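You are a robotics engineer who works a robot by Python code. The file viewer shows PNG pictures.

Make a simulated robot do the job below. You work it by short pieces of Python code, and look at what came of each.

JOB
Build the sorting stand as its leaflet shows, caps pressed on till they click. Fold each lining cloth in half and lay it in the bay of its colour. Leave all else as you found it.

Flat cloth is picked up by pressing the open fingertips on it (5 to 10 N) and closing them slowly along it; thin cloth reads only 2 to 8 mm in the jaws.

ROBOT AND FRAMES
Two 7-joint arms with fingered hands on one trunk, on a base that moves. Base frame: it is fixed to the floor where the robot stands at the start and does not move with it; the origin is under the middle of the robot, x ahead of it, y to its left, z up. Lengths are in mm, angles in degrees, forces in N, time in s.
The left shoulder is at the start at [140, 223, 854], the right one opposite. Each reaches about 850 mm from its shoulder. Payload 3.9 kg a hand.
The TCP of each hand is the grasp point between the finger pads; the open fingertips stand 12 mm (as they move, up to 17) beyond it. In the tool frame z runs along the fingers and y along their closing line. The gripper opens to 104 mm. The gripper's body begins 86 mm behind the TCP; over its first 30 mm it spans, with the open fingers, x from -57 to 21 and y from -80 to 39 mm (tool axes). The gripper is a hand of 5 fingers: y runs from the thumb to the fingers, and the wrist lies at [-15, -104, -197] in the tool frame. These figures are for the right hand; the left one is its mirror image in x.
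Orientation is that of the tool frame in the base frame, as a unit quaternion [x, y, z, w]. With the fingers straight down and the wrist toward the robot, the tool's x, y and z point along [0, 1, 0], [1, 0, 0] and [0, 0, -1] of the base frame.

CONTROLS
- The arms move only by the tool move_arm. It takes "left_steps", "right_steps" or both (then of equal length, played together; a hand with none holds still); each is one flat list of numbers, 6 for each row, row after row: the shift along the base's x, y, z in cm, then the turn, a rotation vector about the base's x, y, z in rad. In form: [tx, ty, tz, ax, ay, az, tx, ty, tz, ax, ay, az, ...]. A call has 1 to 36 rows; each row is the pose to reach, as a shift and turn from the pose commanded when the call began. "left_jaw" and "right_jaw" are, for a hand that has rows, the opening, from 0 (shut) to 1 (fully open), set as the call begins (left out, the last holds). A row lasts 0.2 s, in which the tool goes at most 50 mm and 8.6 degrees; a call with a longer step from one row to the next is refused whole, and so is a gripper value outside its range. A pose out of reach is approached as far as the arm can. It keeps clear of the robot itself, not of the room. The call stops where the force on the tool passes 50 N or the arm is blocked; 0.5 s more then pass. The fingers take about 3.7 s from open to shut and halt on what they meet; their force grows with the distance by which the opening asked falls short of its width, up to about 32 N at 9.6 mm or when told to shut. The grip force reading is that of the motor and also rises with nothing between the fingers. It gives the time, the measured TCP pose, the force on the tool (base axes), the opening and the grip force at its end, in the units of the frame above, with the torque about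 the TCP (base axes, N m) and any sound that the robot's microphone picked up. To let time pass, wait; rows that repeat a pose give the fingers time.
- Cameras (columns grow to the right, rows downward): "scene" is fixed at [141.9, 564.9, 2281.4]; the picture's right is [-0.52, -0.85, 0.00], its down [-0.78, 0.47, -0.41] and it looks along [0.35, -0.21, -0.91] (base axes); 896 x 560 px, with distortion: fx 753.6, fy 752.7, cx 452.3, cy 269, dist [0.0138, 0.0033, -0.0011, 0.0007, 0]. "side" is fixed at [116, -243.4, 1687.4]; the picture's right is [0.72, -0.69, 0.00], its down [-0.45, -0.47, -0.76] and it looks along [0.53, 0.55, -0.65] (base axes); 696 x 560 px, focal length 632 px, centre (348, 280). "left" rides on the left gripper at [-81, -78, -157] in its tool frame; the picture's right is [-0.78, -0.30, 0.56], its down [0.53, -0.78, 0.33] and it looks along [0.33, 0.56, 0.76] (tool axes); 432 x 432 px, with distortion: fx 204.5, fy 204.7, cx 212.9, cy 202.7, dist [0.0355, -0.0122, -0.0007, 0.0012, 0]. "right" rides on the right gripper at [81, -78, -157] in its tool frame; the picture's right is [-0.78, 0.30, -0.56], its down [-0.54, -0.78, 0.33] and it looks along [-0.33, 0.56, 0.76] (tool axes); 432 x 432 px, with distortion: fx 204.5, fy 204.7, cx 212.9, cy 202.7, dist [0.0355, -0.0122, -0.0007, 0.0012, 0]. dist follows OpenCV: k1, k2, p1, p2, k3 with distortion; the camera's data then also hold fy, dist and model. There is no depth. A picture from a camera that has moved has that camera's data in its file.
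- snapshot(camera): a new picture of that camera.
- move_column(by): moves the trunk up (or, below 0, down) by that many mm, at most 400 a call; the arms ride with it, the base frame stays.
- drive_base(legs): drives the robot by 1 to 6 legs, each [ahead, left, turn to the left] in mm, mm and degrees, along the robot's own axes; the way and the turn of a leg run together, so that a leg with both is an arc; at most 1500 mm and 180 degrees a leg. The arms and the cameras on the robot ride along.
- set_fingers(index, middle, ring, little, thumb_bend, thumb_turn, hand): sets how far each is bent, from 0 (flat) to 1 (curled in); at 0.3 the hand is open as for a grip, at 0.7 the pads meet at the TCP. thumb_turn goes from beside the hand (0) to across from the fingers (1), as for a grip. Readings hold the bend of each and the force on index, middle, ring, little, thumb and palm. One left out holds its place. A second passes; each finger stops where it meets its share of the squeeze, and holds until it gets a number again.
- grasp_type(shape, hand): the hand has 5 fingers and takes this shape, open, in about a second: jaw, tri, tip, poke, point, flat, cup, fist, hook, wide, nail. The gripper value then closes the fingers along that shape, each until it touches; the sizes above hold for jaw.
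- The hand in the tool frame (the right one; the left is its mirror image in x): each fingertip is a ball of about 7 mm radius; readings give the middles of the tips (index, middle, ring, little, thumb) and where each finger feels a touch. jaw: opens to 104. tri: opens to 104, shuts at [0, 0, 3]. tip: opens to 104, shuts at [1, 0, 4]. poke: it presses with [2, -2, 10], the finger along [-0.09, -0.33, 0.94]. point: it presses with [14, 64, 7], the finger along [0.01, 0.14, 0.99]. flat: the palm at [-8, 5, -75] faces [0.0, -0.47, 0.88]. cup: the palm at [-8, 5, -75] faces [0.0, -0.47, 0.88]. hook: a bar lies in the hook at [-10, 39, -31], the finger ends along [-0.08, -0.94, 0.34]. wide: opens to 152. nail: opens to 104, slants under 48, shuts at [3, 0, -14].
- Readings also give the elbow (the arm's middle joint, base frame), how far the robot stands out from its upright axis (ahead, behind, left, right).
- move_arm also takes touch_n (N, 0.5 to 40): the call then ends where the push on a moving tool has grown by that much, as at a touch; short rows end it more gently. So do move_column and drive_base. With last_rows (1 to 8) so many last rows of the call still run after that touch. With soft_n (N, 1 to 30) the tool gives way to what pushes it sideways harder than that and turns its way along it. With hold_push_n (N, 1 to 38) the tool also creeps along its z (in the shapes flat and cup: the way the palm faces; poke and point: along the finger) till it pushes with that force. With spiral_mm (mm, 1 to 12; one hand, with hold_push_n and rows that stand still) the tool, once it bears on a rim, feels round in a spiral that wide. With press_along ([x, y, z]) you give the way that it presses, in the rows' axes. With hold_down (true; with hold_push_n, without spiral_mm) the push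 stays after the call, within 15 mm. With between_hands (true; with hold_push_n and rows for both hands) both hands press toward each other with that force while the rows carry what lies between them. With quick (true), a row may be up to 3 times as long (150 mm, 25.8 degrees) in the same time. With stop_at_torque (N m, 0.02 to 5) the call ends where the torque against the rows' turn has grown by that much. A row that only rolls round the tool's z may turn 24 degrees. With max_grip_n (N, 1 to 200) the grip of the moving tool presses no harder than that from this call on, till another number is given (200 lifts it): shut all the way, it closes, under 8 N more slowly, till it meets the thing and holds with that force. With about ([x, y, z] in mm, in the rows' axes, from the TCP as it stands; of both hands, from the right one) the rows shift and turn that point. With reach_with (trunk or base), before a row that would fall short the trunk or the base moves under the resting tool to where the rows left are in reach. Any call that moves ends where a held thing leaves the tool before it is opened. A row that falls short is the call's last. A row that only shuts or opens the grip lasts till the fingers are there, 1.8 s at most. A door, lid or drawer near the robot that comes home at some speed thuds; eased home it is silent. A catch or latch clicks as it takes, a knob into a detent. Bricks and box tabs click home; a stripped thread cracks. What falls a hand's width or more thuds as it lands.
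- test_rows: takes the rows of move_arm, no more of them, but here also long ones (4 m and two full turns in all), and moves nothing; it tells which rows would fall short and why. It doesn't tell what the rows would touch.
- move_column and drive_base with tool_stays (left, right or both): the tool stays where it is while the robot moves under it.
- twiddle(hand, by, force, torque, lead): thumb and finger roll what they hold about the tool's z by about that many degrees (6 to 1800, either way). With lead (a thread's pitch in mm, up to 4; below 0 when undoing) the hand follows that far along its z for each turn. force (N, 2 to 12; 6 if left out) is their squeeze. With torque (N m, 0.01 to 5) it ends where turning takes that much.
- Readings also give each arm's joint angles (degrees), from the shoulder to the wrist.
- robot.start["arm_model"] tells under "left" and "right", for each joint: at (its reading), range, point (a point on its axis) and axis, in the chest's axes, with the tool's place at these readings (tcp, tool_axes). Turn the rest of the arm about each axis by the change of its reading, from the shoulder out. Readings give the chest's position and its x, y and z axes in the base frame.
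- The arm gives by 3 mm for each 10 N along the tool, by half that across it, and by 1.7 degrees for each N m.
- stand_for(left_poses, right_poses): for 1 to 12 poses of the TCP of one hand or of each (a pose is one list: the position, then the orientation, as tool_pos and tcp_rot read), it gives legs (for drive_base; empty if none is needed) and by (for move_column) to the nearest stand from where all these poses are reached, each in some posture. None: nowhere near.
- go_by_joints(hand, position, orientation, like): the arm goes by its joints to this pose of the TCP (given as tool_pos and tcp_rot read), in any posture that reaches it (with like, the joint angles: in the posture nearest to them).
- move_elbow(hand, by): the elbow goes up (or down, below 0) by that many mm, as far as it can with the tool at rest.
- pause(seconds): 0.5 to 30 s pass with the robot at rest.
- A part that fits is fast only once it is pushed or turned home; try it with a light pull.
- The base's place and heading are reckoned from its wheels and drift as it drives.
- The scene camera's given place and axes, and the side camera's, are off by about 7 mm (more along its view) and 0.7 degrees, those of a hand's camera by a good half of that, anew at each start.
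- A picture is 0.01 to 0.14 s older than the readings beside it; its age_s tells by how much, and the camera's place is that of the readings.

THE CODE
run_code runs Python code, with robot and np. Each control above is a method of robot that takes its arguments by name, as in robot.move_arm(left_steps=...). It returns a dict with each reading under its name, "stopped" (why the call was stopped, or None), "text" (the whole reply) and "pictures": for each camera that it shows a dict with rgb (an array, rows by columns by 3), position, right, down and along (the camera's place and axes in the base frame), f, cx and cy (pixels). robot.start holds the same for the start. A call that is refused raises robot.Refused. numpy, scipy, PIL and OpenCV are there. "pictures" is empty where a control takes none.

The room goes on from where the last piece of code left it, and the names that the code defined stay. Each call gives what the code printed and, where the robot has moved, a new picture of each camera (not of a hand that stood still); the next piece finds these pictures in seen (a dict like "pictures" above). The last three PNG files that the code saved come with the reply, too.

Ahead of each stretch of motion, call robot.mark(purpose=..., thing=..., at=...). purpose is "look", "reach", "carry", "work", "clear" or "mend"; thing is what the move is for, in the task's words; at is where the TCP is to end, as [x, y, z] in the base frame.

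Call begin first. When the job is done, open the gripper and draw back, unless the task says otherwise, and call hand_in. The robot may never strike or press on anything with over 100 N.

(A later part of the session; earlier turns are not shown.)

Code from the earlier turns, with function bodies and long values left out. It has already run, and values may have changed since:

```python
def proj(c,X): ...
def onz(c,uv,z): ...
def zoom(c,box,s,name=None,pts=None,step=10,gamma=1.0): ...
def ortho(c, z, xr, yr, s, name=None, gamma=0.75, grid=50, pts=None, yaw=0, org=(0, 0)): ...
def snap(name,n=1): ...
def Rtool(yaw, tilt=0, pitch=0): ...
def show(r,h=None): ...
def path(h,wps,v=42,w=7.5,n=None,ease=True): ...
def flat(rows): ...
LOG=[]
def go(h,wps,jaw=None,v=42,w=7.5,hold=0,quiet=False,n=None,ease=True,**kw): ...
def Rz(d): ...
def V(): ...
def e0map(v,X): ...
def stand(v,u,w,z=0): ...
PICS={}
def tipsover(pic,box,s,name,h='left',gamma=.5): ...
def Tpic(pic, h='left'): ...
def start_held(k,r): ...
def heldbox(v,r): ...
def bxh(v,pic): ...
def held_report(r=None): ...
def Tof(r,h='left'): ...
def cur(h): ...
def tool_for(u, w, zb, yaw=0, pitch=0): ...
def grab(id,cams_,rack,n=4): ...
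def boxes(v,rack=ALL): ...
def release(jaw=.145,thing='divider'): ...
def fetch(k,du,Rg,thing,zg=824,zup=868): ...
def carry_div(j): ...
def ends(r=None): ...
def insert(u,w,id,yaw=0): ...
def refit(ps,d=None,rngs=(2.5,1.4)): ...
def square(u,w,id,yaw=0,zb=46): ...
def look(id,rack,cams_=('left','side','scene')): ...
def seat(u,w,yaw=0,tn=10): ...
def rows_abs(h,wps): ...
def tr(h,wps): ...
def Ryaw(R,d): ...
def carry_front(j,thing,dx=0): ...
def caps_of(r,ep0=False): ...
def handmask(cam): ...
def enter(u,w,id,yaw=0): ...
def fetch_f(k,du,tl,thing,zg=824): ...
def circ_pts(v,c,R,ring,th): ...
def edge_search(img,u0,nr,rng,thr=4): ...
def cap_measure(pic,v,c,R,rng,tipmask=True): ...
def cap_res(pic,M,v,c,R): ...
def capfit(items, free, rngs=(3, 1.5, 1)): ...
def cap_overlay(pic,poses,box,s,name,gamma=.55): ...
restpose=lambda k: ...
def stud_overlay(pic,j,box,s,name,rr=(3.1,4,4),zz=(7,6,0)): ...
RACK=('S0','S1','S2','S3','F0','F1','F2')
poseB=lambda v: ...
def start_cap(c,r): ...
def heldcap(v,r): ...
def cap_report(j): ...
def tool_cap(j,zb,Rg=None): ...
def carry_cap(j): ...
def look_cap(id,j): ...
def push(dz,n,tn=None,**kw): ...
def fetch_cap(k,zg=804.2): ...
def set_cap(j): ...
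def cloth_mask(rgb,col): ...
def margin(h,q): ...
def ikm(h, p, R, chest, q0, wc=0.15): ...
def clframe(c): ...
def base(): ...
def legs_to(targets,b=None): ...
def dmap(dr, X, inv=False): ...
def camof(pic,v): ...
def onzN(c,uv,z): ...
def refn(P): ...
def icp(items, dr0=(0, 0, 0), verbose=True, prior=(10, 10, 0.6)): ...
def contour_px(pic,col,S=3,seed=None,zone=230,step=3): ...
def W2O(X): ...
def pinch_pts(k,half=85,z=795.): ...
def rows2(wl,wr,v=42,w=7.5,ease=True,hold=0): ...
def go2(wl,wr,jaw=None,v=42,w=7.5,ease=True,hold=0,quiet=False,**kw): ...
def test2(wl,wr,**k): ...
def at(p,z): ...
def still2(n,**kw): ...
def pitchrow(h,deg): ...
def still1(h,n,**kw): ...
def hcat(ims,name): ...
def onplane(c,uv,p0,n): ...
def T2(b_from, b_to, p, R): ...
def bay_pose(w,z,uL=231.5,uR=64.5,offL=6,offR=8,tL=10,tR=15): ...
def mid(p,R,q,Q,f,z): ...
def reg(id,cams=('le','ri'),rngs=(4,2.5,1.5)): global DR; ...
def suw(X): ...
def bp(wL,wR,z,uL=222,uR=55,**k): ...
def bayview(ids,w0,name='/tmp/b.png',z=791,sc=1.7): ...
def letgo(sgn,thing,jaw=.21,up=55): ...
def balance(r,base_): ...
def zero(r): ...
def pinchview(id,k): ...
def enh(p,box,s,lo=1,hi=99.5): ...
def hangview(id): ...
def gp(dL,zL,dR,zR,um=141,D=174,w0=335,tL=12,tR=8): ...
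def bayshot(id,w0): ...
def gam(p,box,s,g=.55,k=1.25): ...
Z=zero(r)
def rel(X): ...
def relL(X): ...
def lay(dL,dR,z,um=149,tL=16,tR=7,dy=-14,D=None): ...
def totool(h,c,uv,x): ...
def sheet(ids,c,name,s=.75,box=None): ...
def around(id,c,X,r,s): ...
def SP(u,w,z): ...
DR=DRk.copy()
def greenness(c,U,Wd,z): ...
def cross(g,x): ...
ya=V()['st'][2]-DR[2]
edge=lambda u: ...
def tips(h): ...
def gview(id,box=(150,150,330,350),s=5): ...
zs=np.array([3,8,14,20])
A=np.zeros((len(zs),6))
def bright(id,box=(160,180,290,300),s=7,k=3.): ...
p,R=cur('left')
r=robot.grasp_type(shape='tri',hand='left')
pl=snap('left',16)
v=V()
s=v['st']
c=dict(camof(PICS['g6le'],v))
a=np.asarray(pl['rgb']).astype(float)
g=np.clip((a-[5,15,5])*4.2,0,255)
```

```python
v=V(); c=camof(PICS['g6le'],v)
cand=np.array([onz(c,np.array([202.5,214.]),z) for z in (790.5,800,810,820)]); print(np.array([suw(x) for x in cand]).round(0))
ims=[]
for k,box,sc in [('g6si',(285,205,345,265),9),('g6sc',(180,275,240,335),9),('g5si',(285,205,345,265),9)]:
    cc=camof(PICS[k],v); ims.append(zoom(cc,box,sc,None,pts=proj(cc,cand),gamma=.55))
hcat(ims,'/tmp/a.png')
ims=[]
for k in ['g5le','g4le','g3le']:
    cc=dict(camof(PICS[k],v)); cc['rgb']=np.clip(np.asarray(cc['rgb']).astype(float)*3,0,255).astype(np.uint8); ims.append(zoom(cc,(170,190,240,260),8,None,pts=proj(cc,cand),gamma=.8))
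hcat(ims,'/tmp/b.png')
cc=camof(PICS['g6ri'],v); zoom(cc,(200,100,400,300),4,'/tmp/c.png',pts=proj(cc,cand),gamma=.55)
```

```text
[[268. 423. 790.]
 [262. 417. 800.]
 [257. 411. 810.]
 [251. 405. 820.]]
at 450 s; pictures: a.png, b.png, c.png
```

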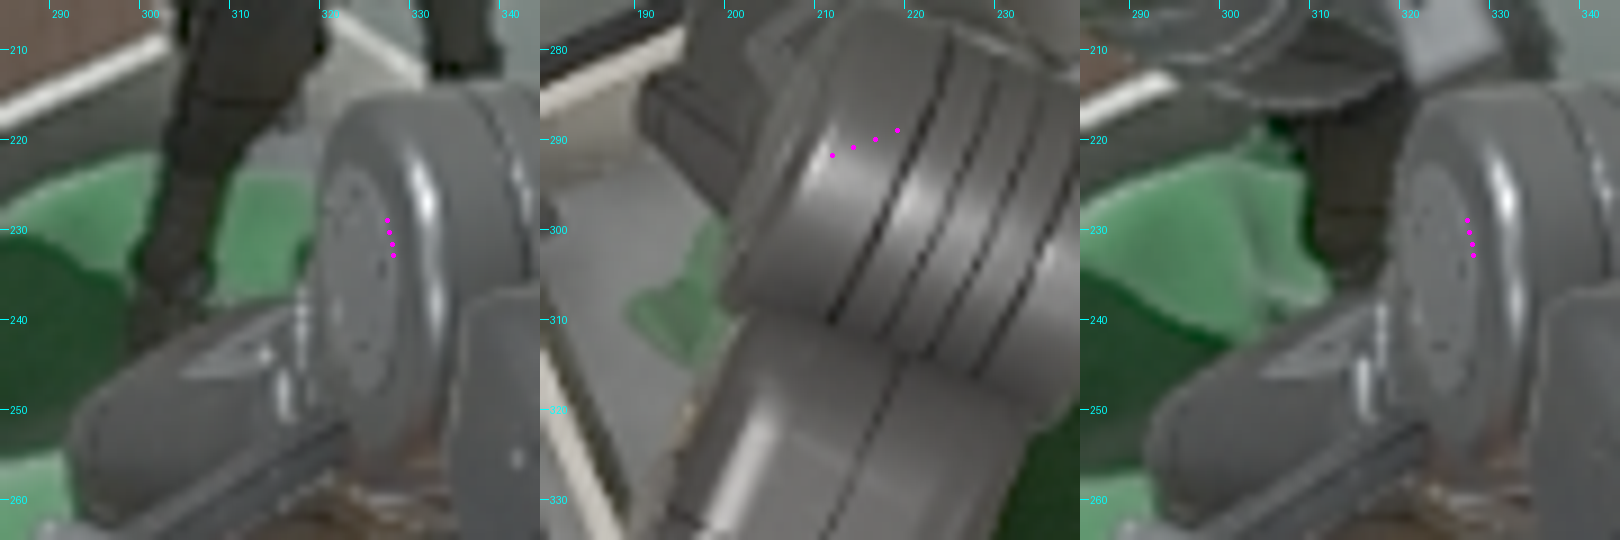

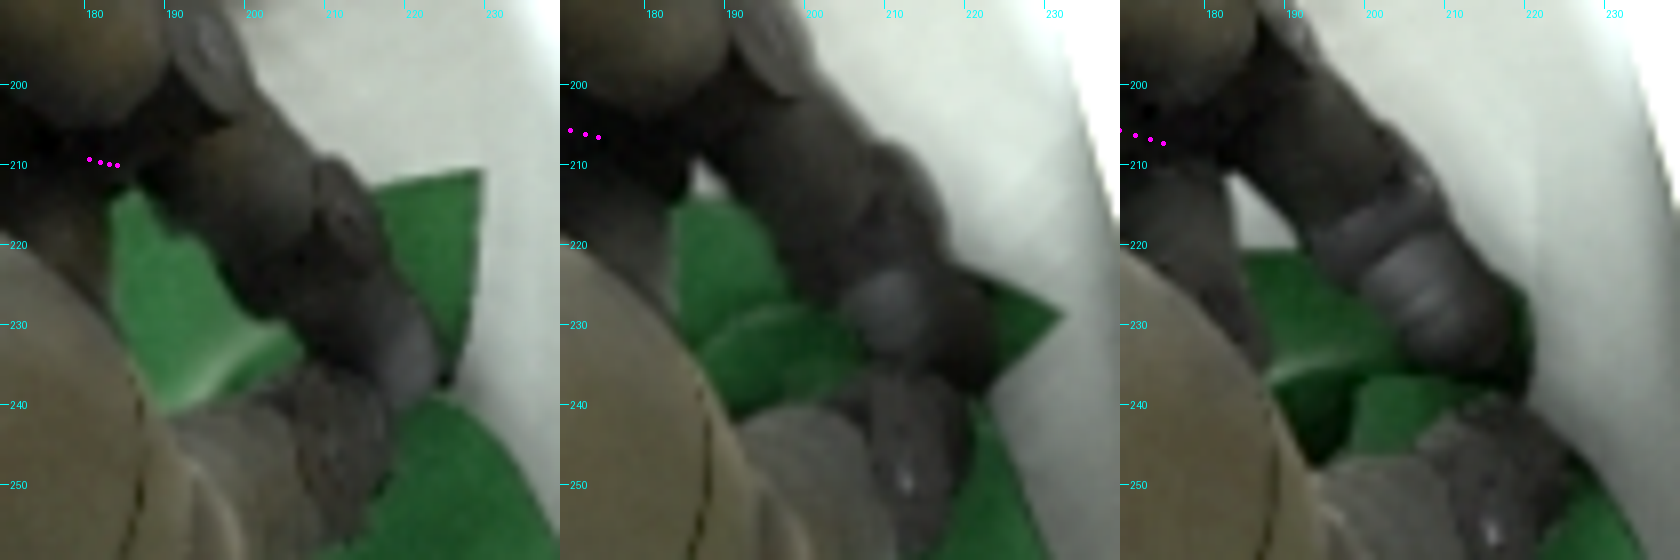

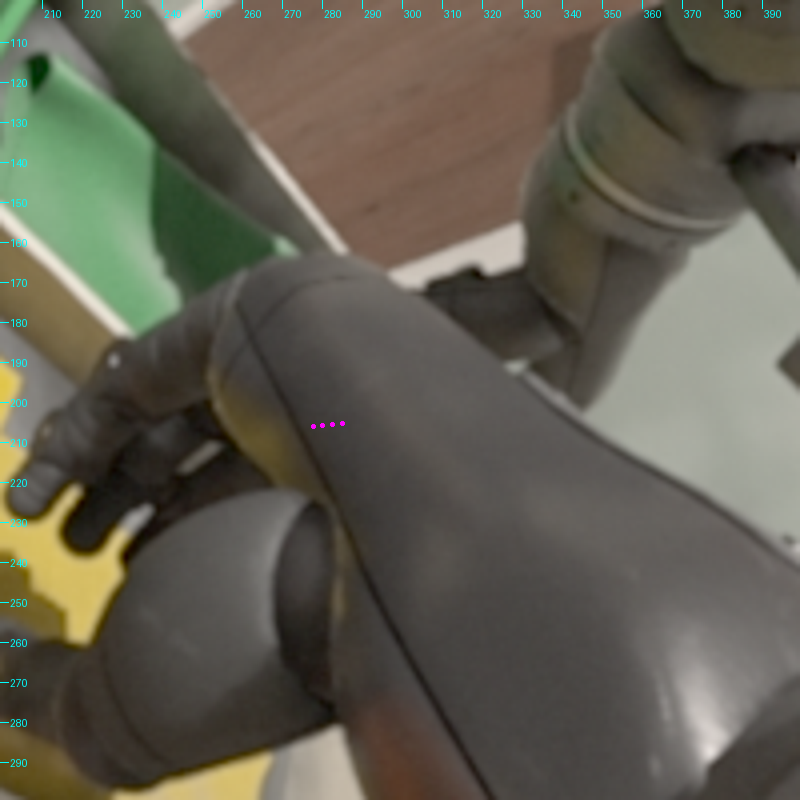

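```python
pR,RR=cur('right'); q=SP(-75,150,900); Q=Rtool(ya+50,0)
wp=[mid(pR,RR,q,Q,.35,893),(q,Q)]
t=robot.test_rows(right_steps=flat(path('right',wp))); print(t['text'][:200]); assert 'every row' in t['text']
robot.mark(purpose='clear',thing='yellow lining cloth',at=[float(x) for x in q])
r=go('right',wp,jaw=.45,v=36)
grab('g7',['left','right','scene','side'],RACK,n=8); print(reg('g7'))
v=V(); ims=[]
for k,rr,sc in [('g7si',32,12),('g7ri',32,12)]:
    cc=camof(PICS[k],v); u=np.round(proj(cc,at(stand(v,235,420),800))).astype(int).ravel()
    ims.append(zoom(cc,(u[0]-rr-6,u[1]-rr,u[0]+rr+6,u[1]+rr),sc,None,pts=proj(cc,cand),gamma=.5))
hcat(ims,'/tmp/a.png')
```

```text
every row is in reach
right fingertips at the last pose, as now bent (base frame): [[588.0, 430.0, 896.0], [601.0, 419.0, 896.0], [612.0, 407.0, 900.0], [625.0, 398.0, 912.0], [567.0, 400.0, 897.0]]
t 454.0 stopped None base [232.3, 493.8, -4.2] chest [244.0, 491.7, 1082.1]
right p [580.3, 413.0, 900.2] F [0.1, 0.0, -0.4] M [0.06, -0.01, 0.03] w 44.2 g 0.0 ff [0.1, 0.0, 0.1, 0.0, 0.0, 0.0]
    q [95.2, 46.2, -82.3, 139.3, 66.6, -68.5, 47.3] el [489.0, 27.0, 1070.0]
    right joints allow a turn about the tool's z of : [110.0, -220.0]
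g7le 279 med|e| 0.16; g7ri 399 med|e| 0.34; 
dr_g7 [-0.16  2.42  0.34] +- [0.37 0.41 0.06]
n_g7le [-0.02  0.11 -0.19  0.02 -0.01 -0.07] +- [0.29 0.33 0.23 0.06 0.06 0.05]
n_g7ri [ 0.15 -0.04  0.1  -0.    0.    0.05] +- [0.33 0.34 0.28 0.05 0.05 0.05]
[-0.16  2.42  0.34]
at 457 s; pictures: scene, right, side, a.png
```

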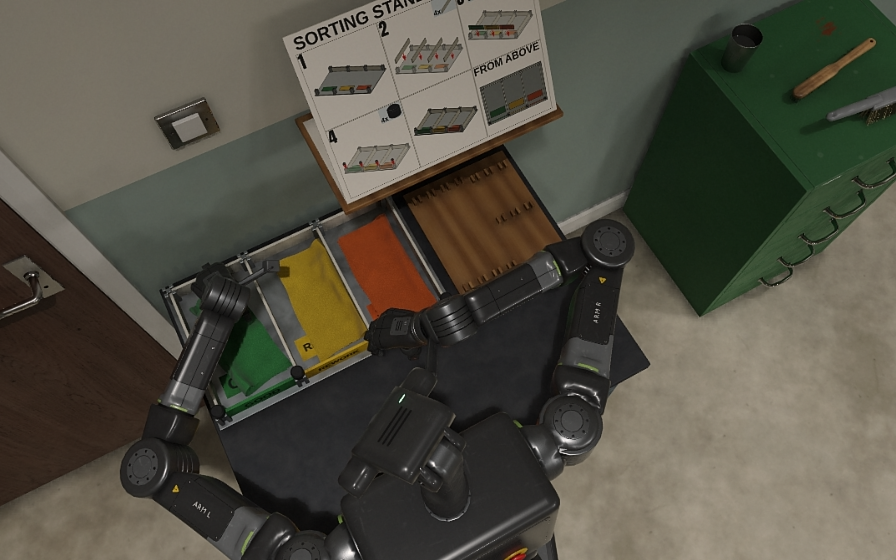

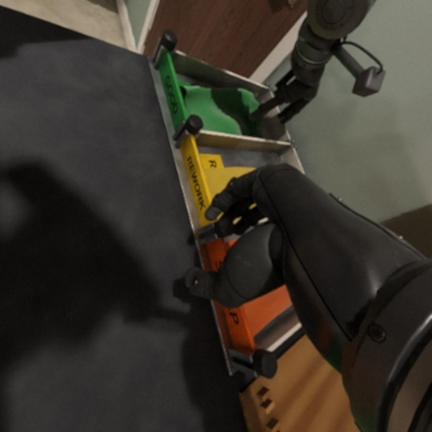

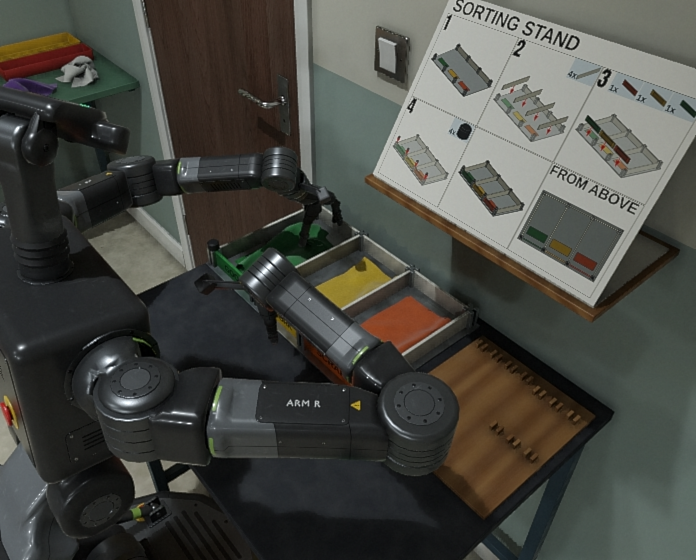

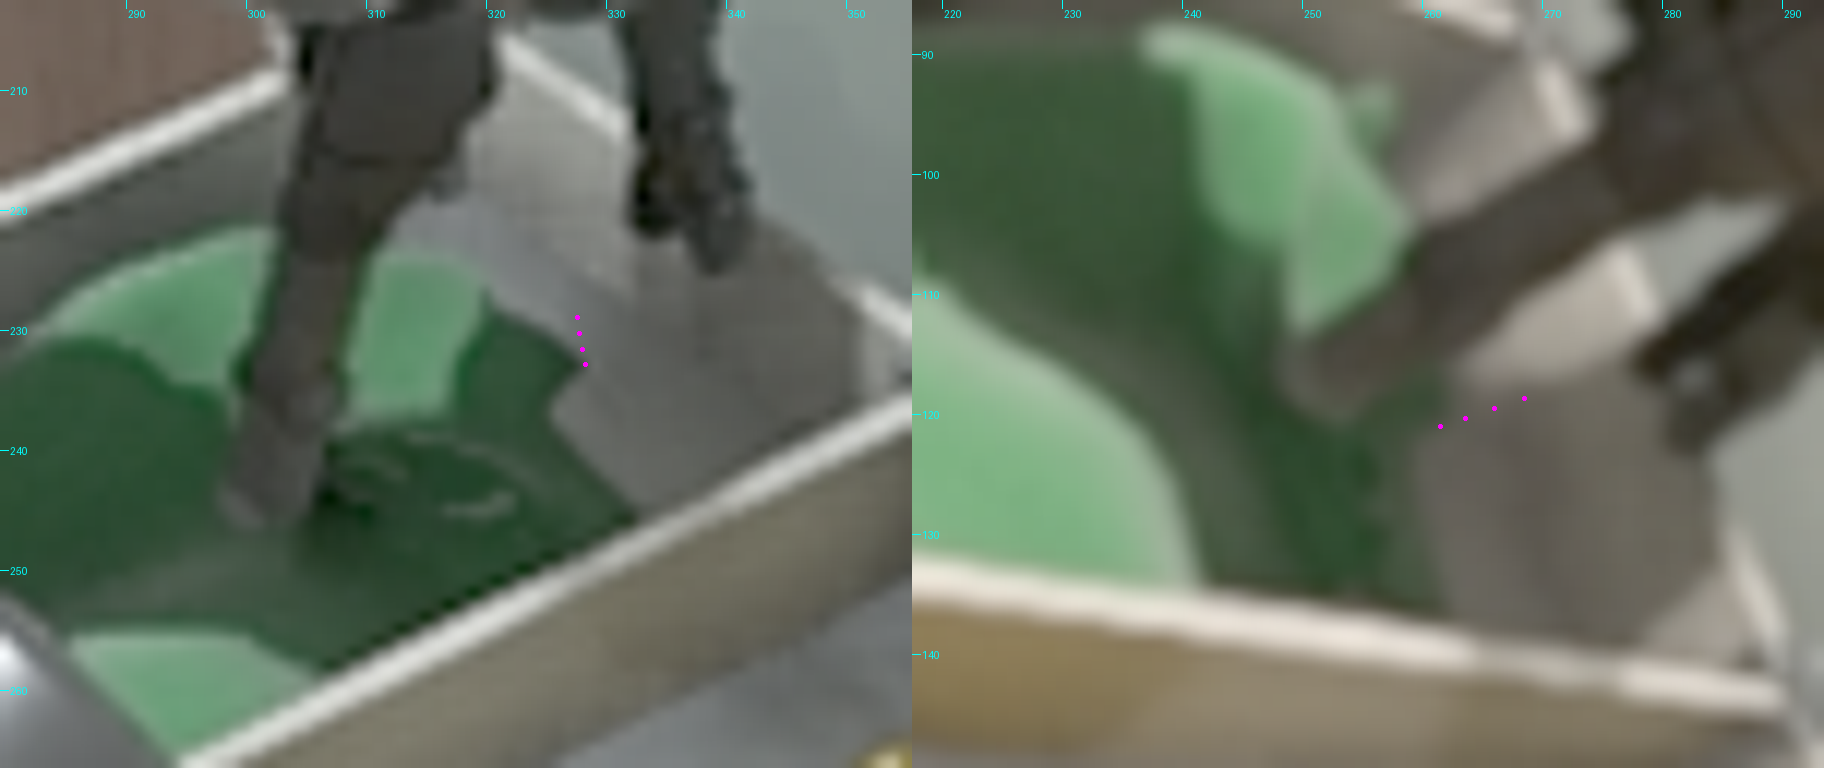

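```python
ya=V()['st'][2]-DR[2]
Qd=Rtool(ya,-8,12); tm=np.array([8.8,58.,3.8])
def tipto(u,w,z,Q,t): return SP(u,w,z)-Q.apply(t)
q=tipto(260.5,428,804,Qd,tm); print(suw(dmap(DR,q)))
pL,RL=cur('left')
robot.mark(purpose='mend',thing='green lining cloth',at=[float(x) for x in q])
r=go('left',[(at(q,843),Qd),(q,Qd)],v=16); Z['left']=zero(r)['left']; print(r['left_fingertips']); print(tips('left').round(1))
gview('g8')
hcat([bright('g8',box=(130,160,280,310),s=6,k=2.5),zoom(PICS['g8si']['pic'],(270,190,360,280),9,None,step=10,gamma=.55)],'/tmp/a.png')
```

```text
[204.56 421.48 820.85]
t 458.1 stopped None base [232.3, 493.8, -4.2] chest [244.2, 492.1, 1082.1]
left p [879.0, 664.7, 820.5] F [0.3, -0.2, 0.4] M [0.03, 0.05, -0.02] w 96.5 g 0.1 ff [0.1, 0.0, 0.1, 0.0, 0.0, 0.0]
    q [77.6, 37.5, -63.6, 75.3, 63.5, -73.7, 35.0] el [568.0, 878.0, 993.0]
    left joints allow a turn about the tool's z of : [70.0, -90.0]
[[-8.8, 58.3, 2.5], [8.8, 59.3, 3.4], [24.7, -6.5, -55.4], [35.7, -9.6, -61.3], [0.2, -59.2, 1.3]]
[[261.4 411.9 807.3]
 [262.1 429.2 803.8]
 [209.9 454.5 872.1]
 [208.1 466.2 877. ]
 [146.7 423.9 831.4]]
at 460 s; pictures: scene, left, side, a.png
```

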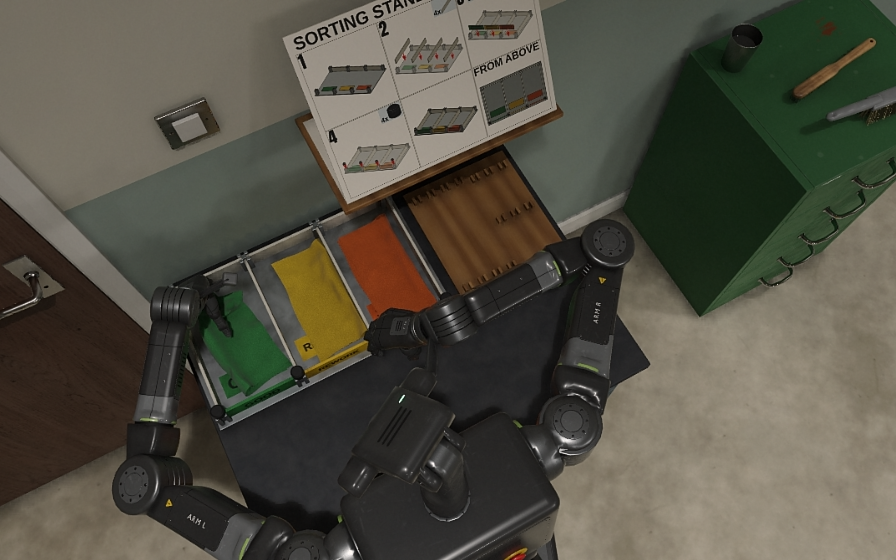

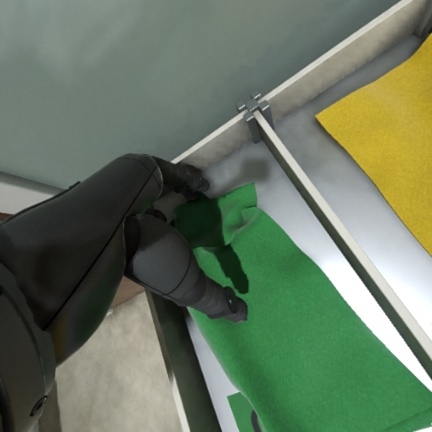

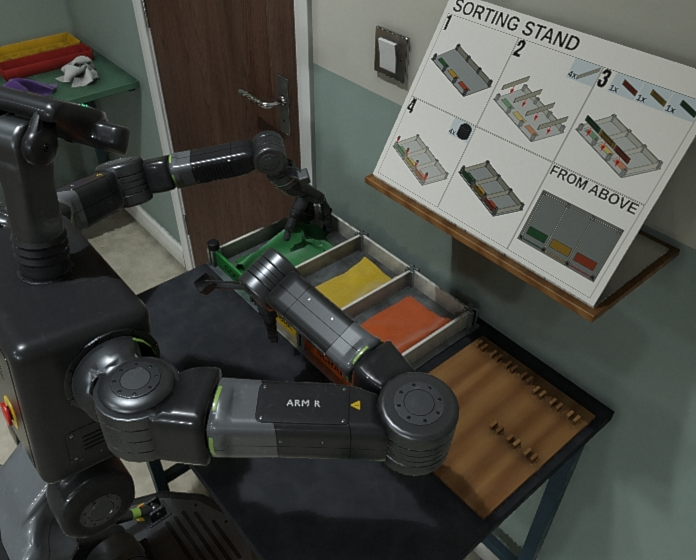

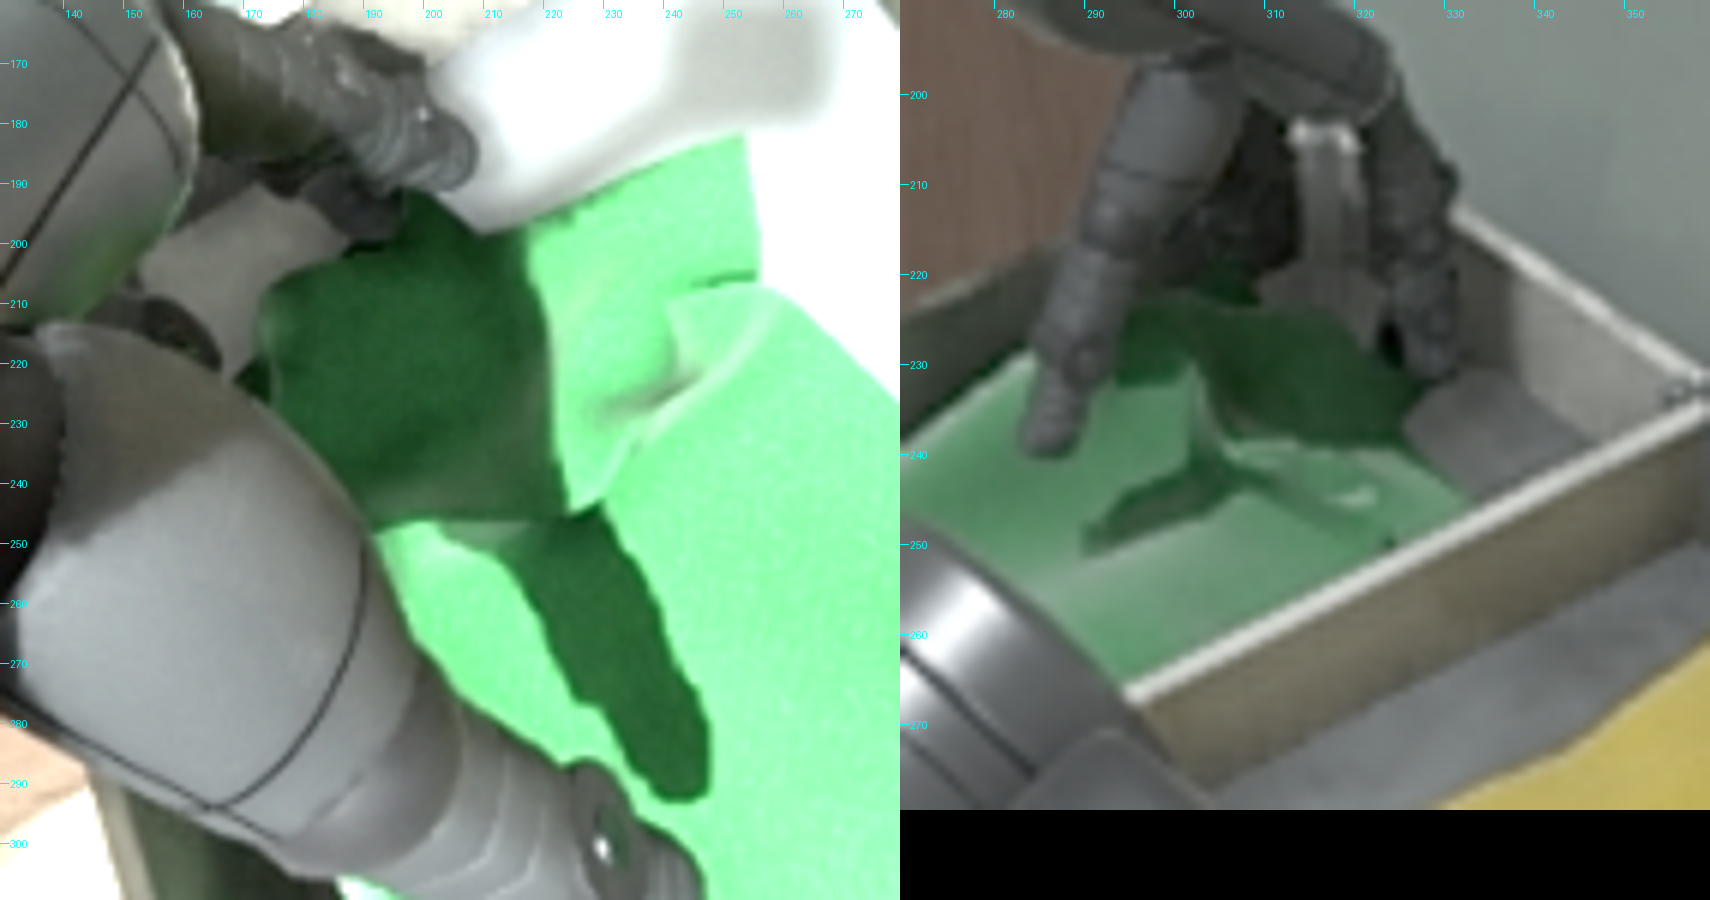

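```python
robot.mark(purpose='mend',thing='green lining cloth',at=[float(x) for x in tipto(260,375,797,Qd,tm)])
r=still1('left',4,hold_push_n=4.5); print(tips('left').round(1))
n=9; s_=np.linspace(0,1,n+1)[1:]; A=np.zeros((n,6)); A[:,:3]=np.outer(s_,Rz(ya)@[0,-4.8,0])
r=robot.move_arm(left_steps=flat(A),hold_push_n=4.5); LOG.append(r); show(r,'left'); print(tips('left').round(1))
gview('g9')
hcat([bright('g9',box=(130,160,280,310),s=6,k=1.6),zoom(PICS['g9si']['pic'],(270,190,360,280),9,None,step=10,gamma=.55)],'/tmp/a.png')
bayview(['g9le','g9sc','g9si'],332,'/tmp/b.png',sc=2.6)
```

```text
t 460.9 stopped None base [232.3, 493.8, -4.2] chest [244.1, 492.0, 1082.1]
left p [877.3, 663.6, 813.9] F [0.5, -0.4, 0.4] M [0.04, 0.08, -0.01] w 96.5 g 0.1 ff [0.0, 0.1, 0.0, 0.0, 0.0, 0.0]
    q [76.8, 37.5, -63.7, 75.7, 63.0, -73.1, 35.4] el [566.0, 878.0, 990.0]
    left_mean force : [0.42, -0.31, 0.35]
    right_mean force : [-0.05, -0.07, -0.04]
    left joints allow a turn about the tool's z of : [70.0, -90.0]
[[259.8 410.6 800.7]
 [260.5 427.9 797.2]
 [208.3 453.2 865.5]
 [206.4 465.  870.4]
 [145.  422.7 824.8]]
t 463.4 stopped None base [232.3, 493.8, -4.2] chest [243.7, 491.7, 1082.1]
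left p [873.2, 614.6, 811.6] F [1.0, 0.0, 2.7] M [0.04, -0.07, -0.01] w 96.6 g 0.1 ff [0.1, 0.0, 0.0, 0.1, 0.1, 0.0]
    q [76.9, 32.5, -64.6, 76.6, 59.3, -74.2, 41.1] el [579.0, 853.0, 984.0]
    left joints allow a turn about the tool's z of : [80.0, -90.0]
[[259.4 361.6 798.8]
 [259.6 377.9 794.5]
 [207.4 404.1 863.2]
 [205.5 415.9 868.1]
 [144.5 373.4 822.1]]
at 465 s; pictures: scene, left, side, a.png, b.png
```

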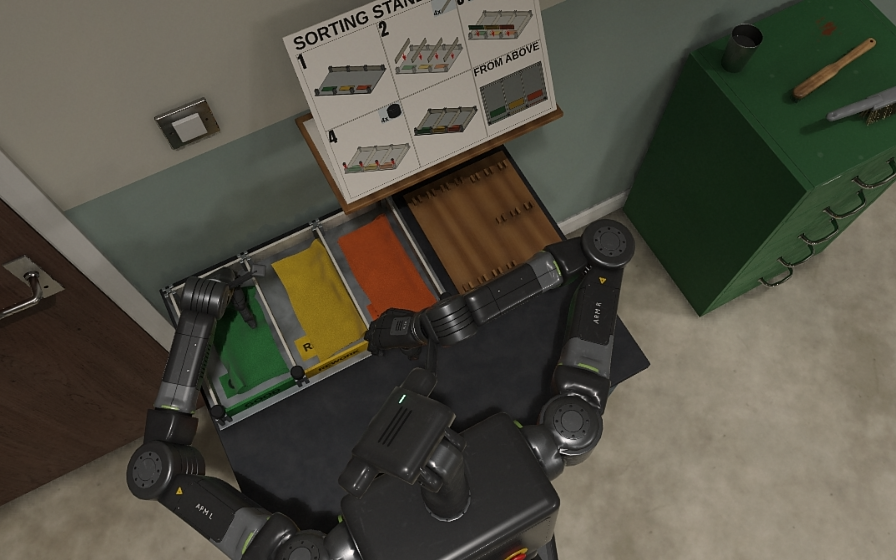

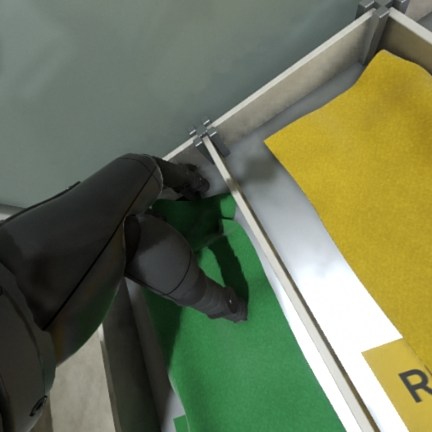

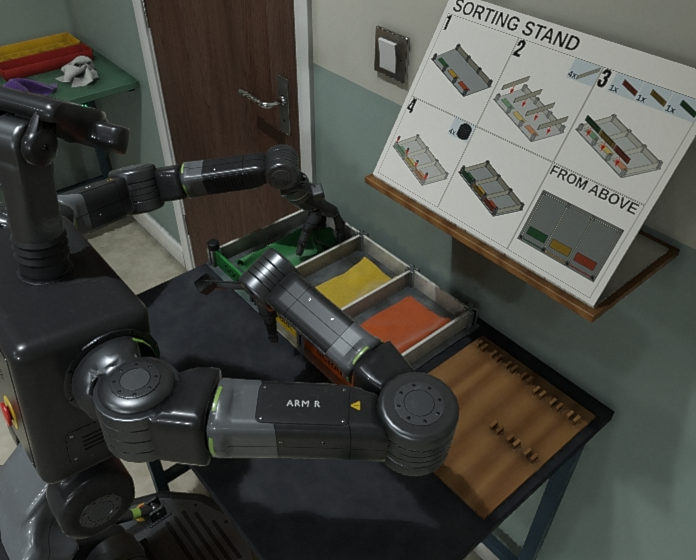

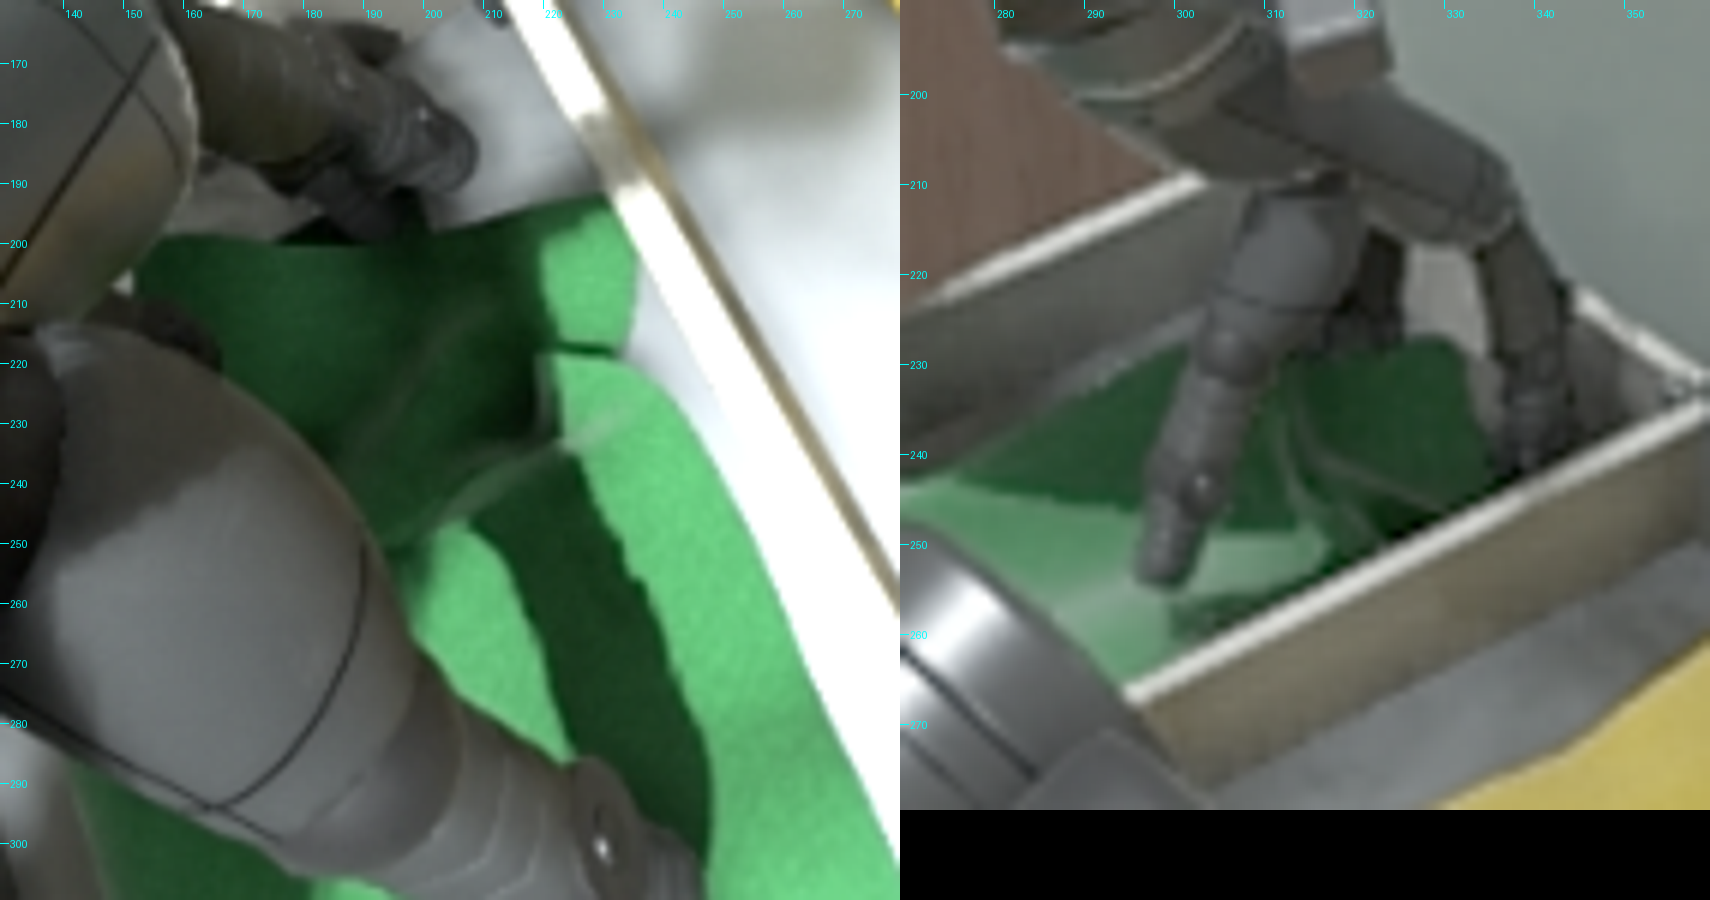

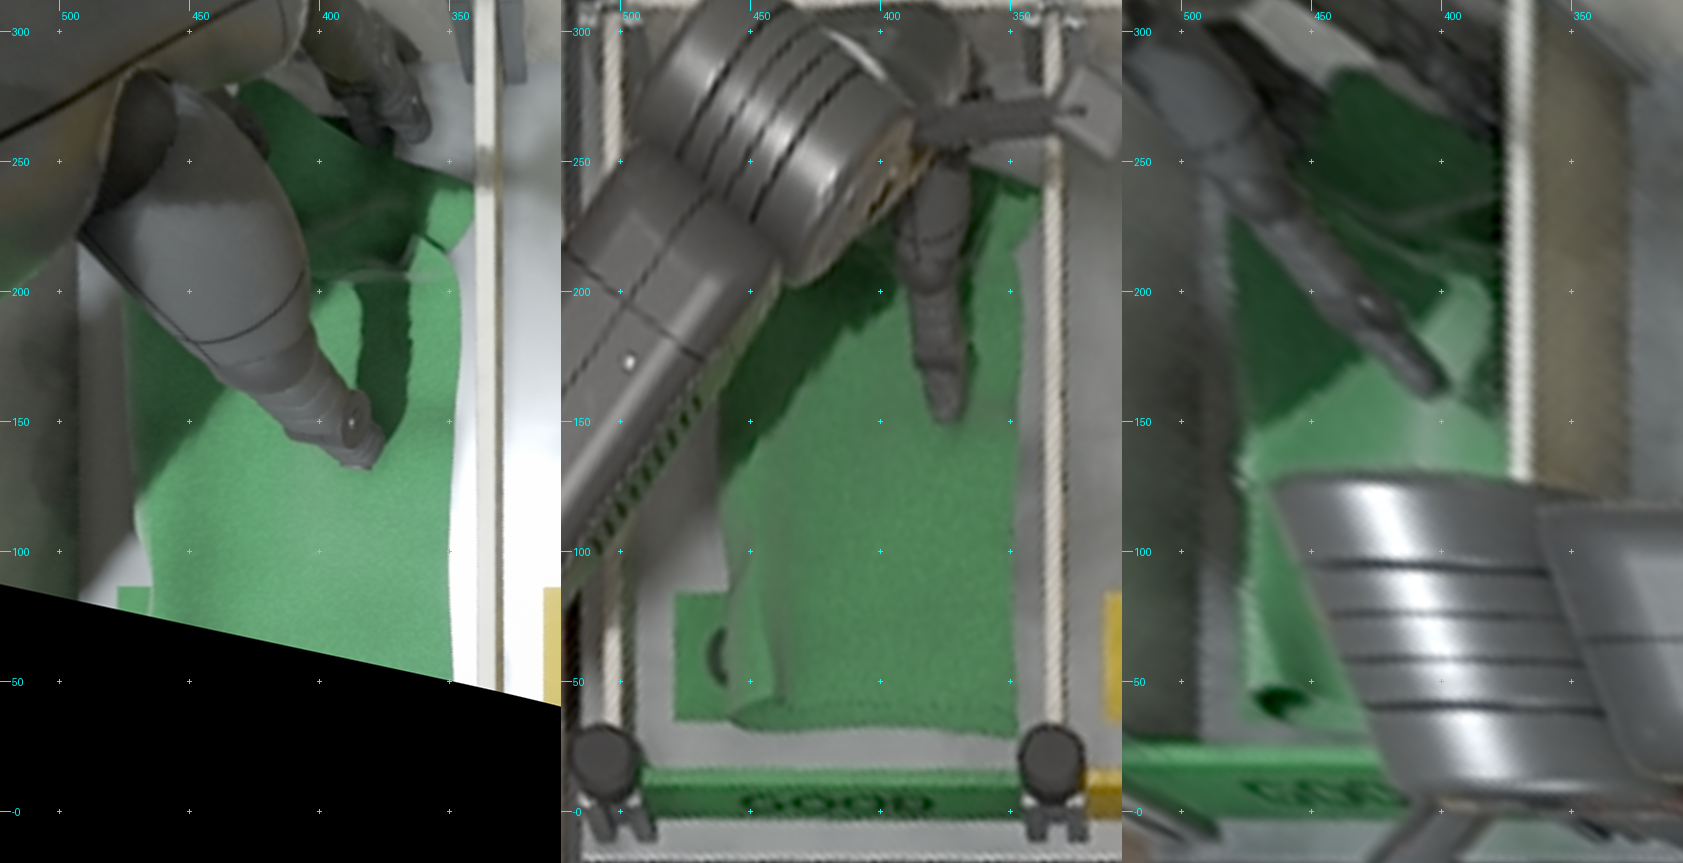

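```python
pL,RL=cur('left'); q=SP(200,362,850); Q=Rtool(ya,0,0)
robot.mark(purpose='mend',thing='green lining cloth',at=[float(x) for x in q])
r=go('left',[(pL+[-1,1,14],RL),(q,Q)],v=14)
gview('h0'); reg('h0')
hcat([bright('h0',box=(140,160,300,320),s=5.6,k=2),zoom(PICS['h0si']['pic'],(270,190,360,280),9,None,step=10,gamma=.55)],'/tmp/a.png')
bayview(['h0le','h0sc','h0si'],332,'/tmp/b.png',sc=2.6)
```

```text
t 466.0 stopped None base [232.3, 493.8, -4.2] chest [244.0, 491.6, 1082.1]
left p [869.3, 605.1, 848.1] F [0.6, -0.2, -0.1] M [0.04, 0.08, -0.01] w 96.6 g 0.1 ff [0.0, 0.1, 0.1, 0.0, 0.1, 0.0]
    q [78.9, 34.1, -67.4, 89.4, 45.8, -77.5, 51.0] el [578.0, 860.0, 994.0]
    left joints allow a turn about the tool's z of : [110.0, -110.0]
h0le 454 med|e| 0.18; h0ri 405 med|e| 0.35; 
dr_h0 [-0.05  2.32  0.33] +- [0.36 0.39 0.06]
n_h0le [ 0.13  0.14 -0.19  0.02 -0.03 -0.09] +- [0.29 0.33 0.22 0.05 0.05 0.05]
n_h0ri [ 0.12 -0.07  0.26  0.01  0.02  0.08] +- [0.33 0.34 0.29 0.05 0.05 0.05]
at 468 s; pictures: scene, left, side, a.png, b.png
```

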